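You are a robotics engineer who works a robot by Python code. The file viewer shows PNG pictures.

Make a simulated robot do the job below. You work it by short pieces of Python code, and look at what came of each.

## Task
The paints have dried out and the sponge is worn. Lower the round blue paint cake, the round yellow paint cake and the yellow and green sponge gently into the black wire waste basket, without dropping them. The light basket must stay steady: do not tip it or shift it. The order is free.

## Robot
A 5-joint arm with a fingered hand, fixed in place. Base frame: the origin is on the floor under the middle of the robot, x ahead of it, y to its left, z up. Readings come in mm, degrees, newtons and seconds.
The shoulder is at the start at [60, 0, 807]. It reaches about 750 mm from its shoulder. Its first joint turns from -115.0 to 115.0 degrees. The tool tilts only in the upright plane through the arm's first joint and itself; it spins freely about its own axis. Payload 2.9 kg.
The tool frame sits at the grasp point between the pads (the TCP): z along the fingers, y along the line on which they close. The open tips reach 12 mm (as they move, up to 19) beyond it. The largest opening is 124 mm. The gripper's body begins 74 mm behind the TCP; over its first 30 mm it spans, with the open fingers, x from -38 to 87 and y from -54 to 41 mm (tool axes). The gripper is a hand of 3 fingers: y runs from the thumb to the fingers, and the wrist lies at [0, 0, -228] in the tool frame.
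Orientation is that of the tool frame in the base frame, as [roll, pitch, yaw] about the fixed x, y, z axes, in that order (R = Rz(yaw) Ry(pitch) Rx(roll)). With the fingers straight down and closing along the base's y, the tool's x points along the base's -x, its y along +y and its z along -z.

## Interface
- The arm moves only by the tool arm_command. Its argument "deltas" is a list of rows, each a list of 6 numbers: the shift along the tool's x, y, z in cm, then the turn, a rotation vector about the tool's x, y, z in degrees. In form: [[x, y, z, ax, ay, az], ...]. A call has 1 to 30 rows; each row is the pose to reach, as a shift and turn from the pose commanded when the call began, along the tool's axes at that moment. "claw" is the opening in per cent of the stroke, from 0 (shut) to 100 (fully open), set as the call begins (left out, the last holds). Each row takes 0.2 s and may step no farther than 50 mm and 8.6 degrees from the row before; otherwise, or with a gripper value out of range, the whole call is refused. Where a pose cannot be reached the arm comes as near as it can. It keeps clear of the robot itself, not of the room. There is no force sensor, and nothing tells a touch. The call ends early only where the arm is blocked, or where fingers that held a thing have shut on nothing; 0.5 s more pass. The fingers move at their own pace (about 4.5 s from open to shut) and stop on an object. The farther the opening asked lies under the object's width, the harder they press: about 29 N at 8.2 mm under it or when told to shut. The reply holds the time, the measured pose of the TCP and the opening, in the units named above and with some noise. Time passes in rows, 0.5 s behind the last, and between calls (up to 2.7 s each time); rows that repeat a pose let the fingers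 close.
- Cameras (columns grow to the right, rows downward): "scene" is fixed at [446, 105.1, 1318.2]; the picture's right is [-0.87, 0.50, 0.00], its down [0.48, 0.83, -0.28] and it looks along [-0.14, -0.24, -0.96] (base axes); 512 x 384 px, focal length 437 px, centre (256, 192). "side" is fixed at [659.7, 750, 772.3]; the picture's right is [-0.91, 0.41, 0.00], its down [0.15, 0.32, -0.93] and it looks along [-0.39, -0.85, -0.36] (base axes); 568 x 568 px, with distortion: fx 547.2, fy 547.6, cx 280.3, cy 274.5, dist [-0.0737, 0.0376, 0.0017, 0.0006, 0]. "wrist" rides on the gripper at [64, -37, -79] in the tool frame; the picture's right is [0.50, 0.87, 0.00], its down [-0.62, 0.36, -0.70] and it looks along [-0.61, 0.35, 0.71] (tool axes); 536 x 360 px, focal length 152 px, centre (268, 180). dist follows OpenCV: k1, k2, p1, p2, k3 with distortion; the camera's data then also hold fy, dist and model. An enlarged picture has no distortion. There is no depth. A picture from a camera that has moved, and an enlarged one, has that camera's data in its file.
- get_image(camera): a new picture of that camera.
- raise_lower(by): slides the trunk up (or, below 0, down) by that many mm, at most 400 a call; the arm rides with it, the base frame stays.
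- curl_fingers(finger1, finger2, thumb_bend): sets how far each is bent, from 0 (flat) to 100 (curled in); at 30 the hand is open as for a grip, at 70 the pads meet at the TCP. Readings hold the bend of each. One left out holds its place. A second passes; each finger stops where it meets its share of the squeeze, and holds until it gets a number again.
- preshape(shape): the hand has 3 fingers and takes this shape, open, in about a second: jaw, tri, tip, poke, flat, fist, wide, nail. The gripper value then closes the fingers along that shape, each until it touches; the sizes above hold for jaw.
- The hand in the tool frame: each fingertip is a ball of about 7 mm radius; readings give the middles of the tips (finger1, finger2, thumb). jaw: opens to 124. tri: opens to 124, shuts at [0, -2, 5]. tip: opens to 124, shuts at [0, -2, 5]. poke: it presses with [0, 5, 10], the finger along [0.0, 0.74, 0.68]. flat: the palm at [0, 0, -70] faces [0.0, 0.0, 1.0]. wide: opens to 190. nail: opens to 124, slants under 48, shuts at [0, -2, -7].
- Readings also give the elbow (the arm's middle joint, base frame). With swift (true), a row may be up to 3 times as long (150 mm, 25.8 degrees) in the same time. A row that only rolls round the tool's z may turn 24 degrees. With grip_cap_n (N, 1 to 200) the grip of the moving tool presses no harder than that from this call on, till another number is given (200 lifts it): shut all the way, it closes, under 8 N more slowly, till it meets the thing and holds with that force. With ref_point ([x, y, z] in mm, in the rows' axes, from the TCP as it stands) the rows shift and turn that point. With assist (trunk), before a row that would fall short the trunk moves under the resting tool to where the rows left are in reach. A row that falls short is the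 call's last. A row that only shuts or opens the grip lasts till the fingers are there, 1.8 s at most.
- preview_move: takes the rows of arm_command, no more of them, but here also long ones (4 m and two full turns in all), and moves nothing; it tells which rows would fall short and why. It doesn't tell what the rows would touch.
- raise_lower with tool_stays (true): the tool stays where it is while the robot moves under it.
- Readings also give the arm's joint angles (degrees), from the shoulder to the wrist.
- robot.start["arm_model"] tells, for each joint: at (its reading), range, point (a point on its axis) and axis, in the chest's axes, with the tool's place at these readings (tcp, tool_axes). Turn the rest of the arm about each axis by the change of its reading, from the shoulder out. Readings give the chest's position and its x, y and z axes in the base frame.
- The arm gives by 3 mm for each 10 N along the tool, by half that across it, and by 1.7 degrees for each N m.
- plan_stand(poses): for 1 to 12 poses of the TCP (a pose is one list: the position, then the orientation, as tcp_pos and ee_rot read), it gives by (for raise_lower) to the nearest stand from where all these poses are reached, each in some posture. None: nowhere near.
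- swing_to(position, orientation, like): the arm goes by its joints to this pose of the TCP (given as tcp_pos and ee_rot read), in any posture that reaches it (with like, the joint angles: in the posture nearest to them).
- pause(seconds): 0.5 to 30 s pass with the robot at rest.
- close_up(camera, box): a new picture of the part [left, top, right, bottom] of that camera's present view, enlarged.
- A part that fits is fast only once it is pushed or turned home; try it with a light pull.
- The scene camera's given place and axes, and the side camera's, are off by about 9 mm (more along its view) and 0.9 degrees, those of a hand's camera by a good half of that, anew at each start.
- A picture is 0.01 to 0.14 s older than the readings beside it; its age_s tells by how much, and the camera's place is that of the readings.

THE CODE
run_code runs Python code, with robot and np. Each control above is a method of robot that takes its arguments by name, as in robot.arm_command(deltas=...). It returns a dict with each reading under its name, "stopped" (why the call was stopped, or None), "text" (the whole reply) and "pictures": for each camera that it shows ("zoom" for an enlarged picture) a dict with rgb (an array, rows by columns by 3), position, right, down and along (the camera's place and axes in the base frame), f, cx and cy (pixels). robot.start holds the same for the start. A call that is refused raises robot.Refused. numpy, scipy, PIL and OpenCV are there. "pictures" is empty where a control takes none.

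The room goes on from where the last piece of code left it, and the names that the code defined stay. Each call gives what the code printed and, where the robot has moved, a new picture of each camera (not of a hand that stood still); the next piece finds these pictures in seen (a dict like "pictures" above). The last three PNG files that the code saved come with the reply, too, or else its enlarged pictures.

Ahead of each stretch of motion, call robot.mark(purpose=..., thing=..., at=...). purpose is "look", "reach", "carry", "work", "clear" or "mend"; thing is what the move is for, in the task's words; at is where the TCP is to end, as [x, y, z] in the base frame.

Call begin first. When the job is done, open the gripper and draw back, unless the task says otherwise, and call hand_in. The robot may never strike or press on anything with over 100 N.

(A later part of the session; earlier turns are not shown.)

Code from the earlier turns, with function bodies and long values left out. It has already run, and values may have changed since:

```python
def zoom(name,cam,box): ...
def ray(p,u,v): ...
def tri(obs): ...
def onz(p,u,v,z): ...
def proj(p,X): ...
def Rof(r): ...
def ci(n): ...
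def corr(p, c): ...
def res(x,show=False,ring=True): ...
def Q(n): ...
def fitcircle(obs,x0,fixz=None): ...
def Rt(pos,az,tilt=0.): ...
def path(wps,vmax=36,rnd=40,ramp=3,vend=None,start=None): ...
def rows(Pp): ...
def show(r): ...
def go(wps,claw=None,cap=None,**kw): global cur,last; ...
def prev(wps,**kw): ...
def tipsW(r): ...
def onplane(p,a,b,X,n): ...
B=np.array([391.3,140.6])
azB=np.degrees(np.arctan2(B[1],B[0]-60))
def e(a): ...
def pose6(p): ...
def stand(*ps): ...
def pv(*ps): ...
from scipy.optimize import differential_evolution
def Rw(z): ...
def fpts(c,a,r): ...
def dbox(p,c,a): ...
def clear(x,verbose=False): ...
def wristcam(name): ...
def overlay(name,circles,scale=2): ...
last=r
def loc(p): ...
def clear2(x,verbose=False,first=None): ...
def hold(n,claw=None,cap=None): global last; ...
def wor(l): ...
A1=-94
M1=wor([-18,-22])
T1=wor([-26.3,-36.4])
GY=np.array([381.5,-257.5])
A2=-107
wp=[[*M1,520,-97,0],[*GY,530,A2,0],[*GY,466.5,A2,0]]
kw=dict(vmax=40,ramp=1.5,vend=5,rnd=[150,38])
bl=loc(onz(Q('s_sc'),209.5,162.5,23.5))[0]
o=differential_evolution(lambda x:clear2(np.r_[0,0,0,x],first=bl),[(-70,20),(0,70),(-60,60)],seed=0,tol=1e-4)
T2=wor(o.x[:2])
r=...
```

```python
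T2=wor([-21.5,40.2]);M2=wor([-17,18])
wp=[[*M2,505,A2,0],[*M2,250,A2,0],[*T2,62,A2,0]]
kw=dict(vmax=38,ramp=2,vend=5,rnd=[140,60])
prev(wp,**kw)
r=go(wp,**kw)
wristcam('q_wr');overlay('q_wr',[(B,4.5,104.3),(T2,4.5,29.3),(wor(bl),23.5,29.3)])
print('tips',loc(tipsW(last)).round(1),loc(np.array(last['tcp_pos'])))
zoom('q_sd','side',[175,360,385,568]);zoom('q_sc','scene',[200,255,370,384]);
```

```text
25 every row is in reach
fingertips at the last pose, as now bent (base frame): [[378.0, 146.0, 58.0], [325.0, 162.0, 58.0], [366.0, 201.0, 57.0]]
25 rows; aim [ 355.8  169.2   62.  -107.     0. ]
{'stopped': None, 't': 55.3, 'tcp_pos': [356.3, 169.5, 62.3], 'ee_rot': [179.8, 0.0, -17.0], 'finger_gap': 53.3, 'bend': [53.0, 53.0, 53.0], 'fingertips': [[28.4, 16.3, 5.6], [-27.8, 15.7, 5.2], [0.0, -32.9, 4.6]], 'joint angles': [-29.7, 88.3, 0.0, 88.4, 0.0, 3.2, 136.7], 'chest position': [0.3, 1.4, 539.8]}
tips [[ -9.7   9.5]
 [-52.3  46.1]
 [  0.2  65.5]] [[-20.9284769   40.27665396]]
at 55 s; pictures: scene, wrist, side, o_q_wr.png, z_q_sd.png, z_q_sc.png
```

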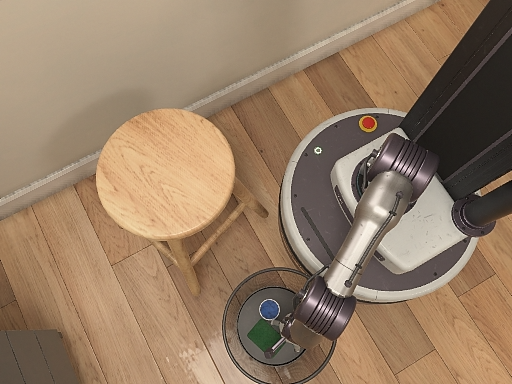

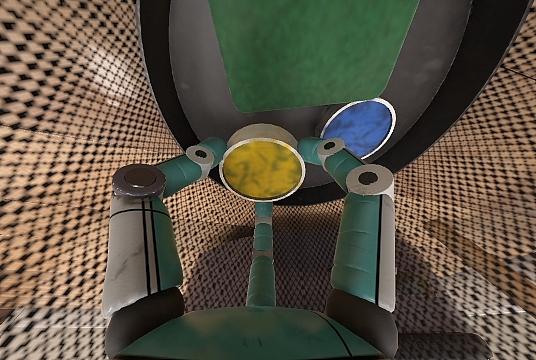

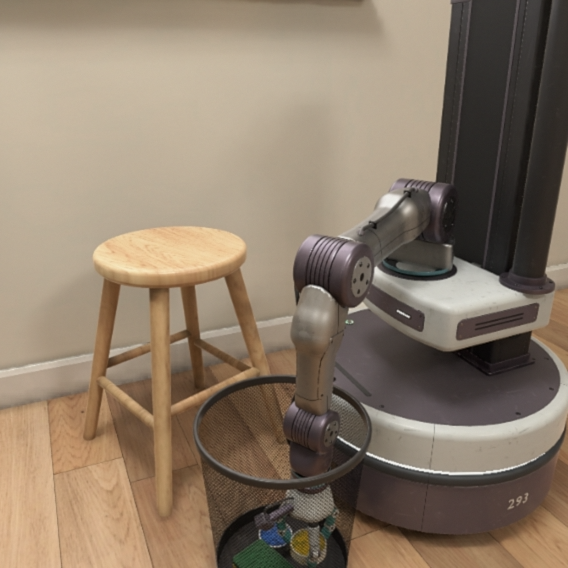

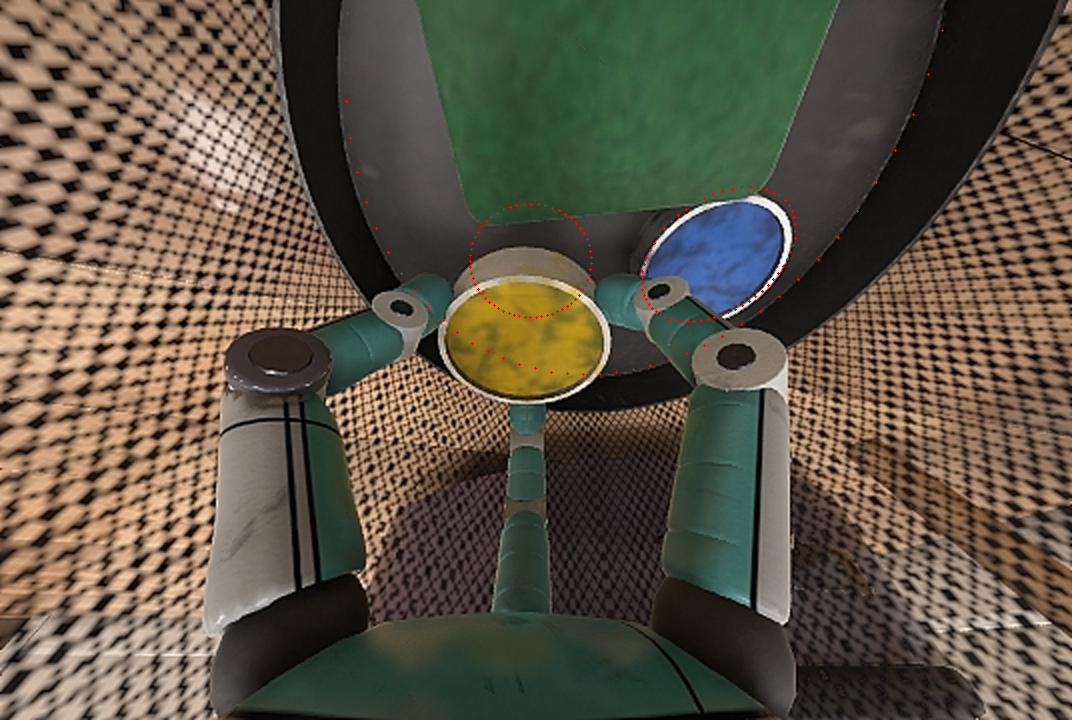

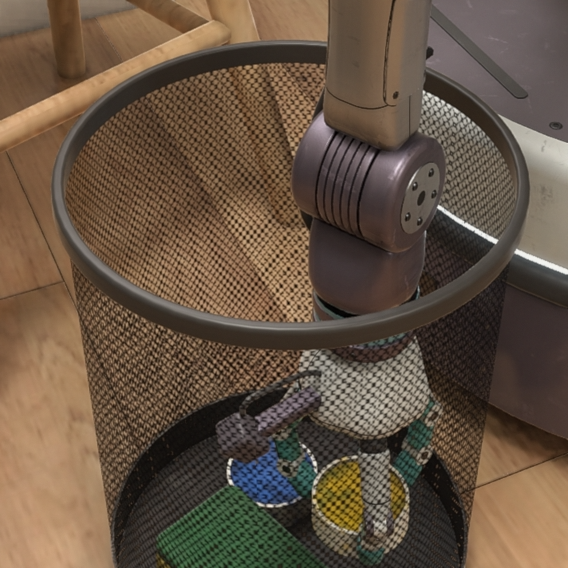

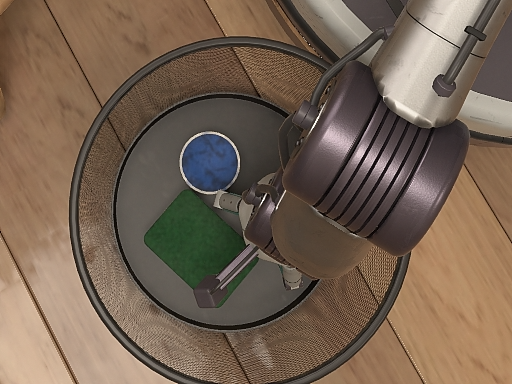

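```python
A3=-108.5
T2=wor([-22,40.2])
r=go([[*T2,20.2,A3,0]],vmax=11,ramp=1.5,vend=3.5)
zoom('r_sd','side',[225,465,365,568]);zoom('r2_wr','wrist',[150,90,386,260]);
```

```text
7 rows; aim [ 355.3  169.    20.2 -108.5    0. ]
{'stopped': None, 't': 57.2, 'tcp_pos': [355.7, 169.1, 21.7], 'ee_rot': [-180.0, -0.1, -18.5], 'finger_gap': 53.5, 'bend': [53.0, 53.0, 53.0], 'fingertips': [[28.4, 16.3, 5.6], [-27.8, 15.7, 5.2], [0.0, -32.9, 4.6]], 'joint angles': [-29.8, 96.5, 0.0, 78.6, 0.0, 4.8, 138.4], 'chest position': [0.1, 1.3, 539.9]}
at 57 s; pictures: scene, wrist, side, z_r_sd.png, z_r2_wr.png
```

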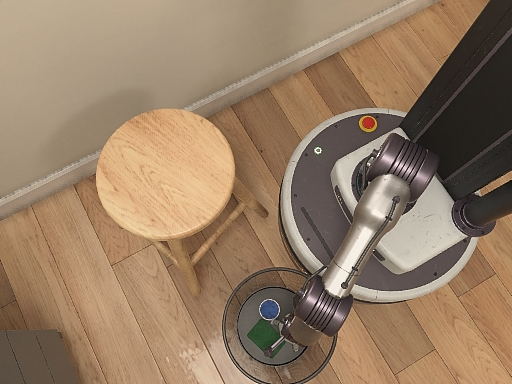

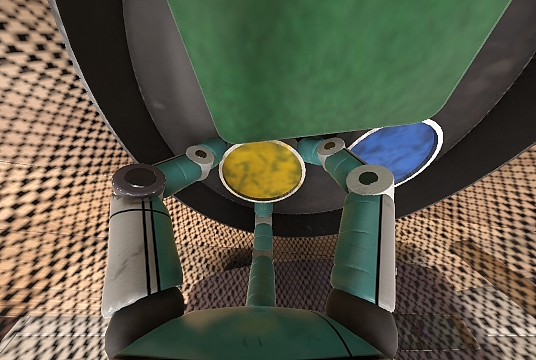

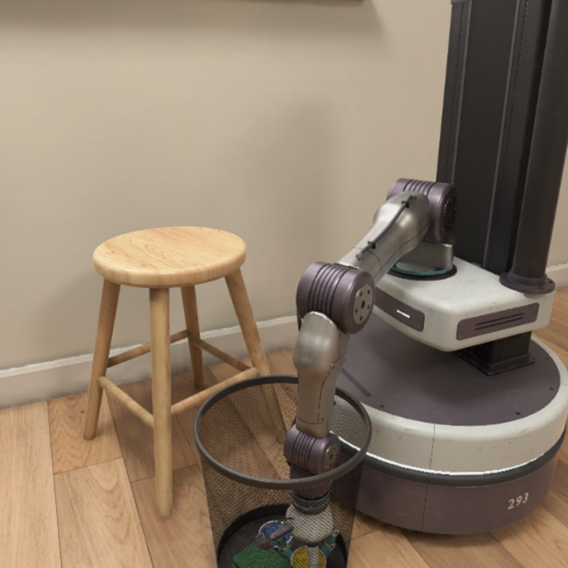

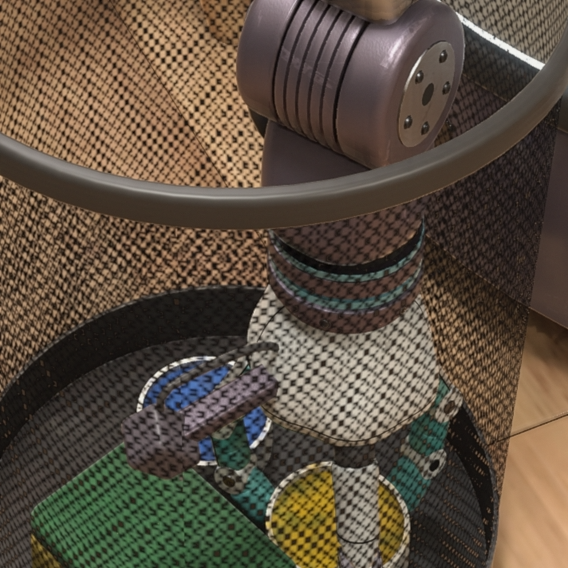

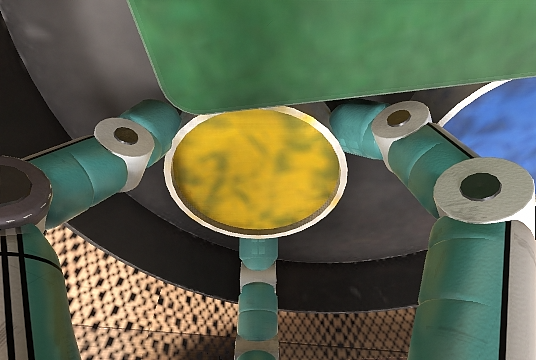

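```python
M3=wor([-12,12])
robot.mark(purpose='clear',thing='round yellow paint cake',at=[float(M3[0]),float(M3[1]),460])
r=hold(1,claw=54)
if r['finger_gap']>63:
    r=go([[*T2,62,A3,0],[*M3,245,A3,0]],vmax=36,ramp=6,vend=1.5,rnd=20)
    if r['stopped'] is None:
        r=go([[*M3,460,A3,0]],claw=100,vmax=36,ramp=1.5,vend=3)
zoom('z_wr','wrist',[190,0,346,110]);zoom('z_sd','side',[175,360,385,568]);zoom('z_sc','scene',[200,255,370,384]);
```

```text
{'stopped': None, 't': 58.2, 'tcp_pos': [354.5, 169.1, 21.2], 'ee_rot': [-180.0, -0.1, -18.5], 'finger_gap': 66.9, 'bend': [49.0, 49.0, 48.0], 'fingertips': [[33.4, 19.3, 5.4], [-33.4, 19.6, 5.1], [-0.2, -40.8, 5.5]], 'joint angles': [-29.8, 96.8, 0.0, 78.5, 0.0, 4.6, 138.3], 'chest position': [0.3, 1.4, 539.8]}
10 rows; aim [ 375.6  147.   245.  -108.5    0. ]
{'stopped': None, 't': 60.7, 'tcp_pos': [376.1, 147.8, 245.6], 'ee_rot': [-180.0, -0.1, -18.5], 'finger_gap': 67.1, 'bend': [49.0, 49.0, 48.0], 'fingertips': [[33.4, 19.3, 5.4], [-33.4, 19.6, 5.1], [0.7, -40.6, 5.7]], 'joint angles': [-25.0, 54.2, 0.0, 110.8, 0.0, 14.9, 133.6], 'chest position': [0.3, 1.3, 539.8]}
9 rows; aim [ 375.6  147.   460.  -108.5    0. ]
{'stopped': None, 't': 62.8, 'tcp_pos': [377.0, 147.5, 461.7], 'ee_rot': [179.9, -0.1, -18.5], 'finger_gap': 121.5, 'bend': [30.0, 30.0, 31.0], 'fingertips': [[59.8, 33.6, 4.9], [-59.1, 34.2, 4.9], [0.5, -68.0, 4.9]], 'joint angles': [-24.9, 23.2, 0.0, 102.8, 0.0, 53.9, 133.4], 'chest position': [0.1, 1.2, 539.8]}
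at 63 s; pictures: scene, wrist, side, z_z_wr.png, z_z_sd.png, z_z_sc.png
```

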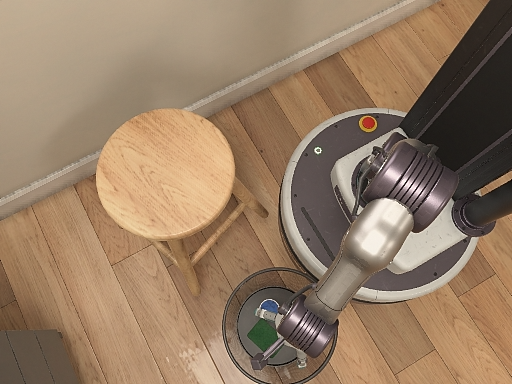

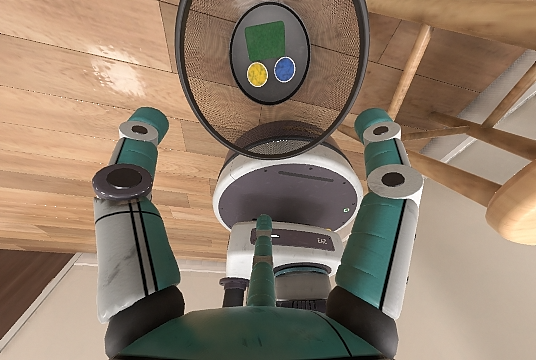

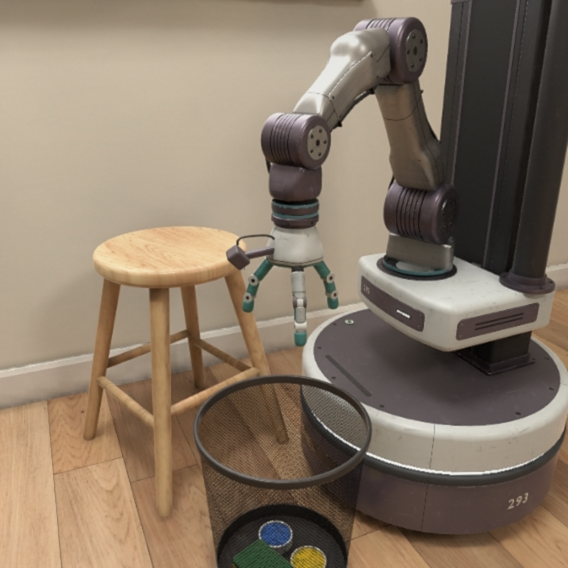

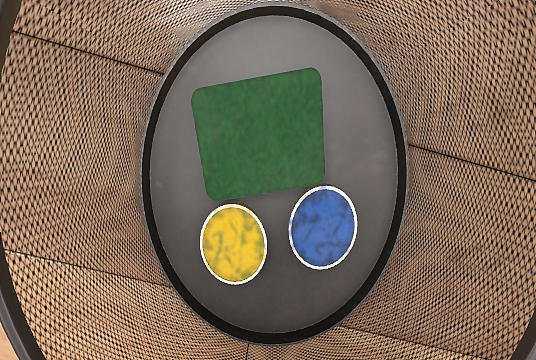

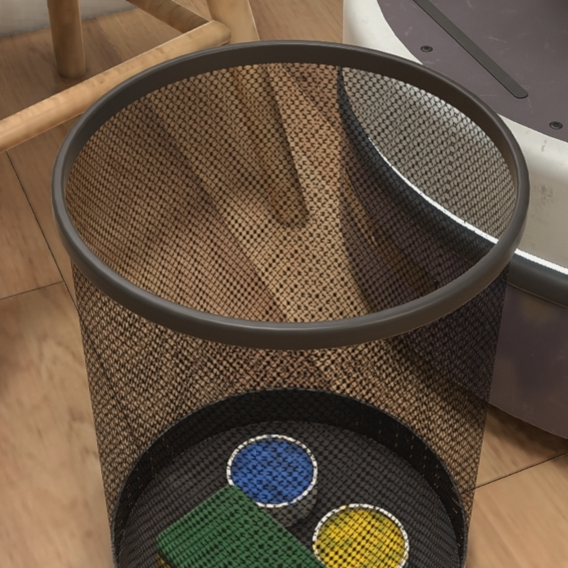

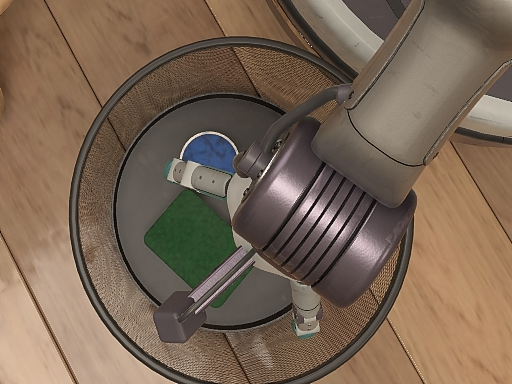

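Request:
hand_in()

```text
Handed in.
```

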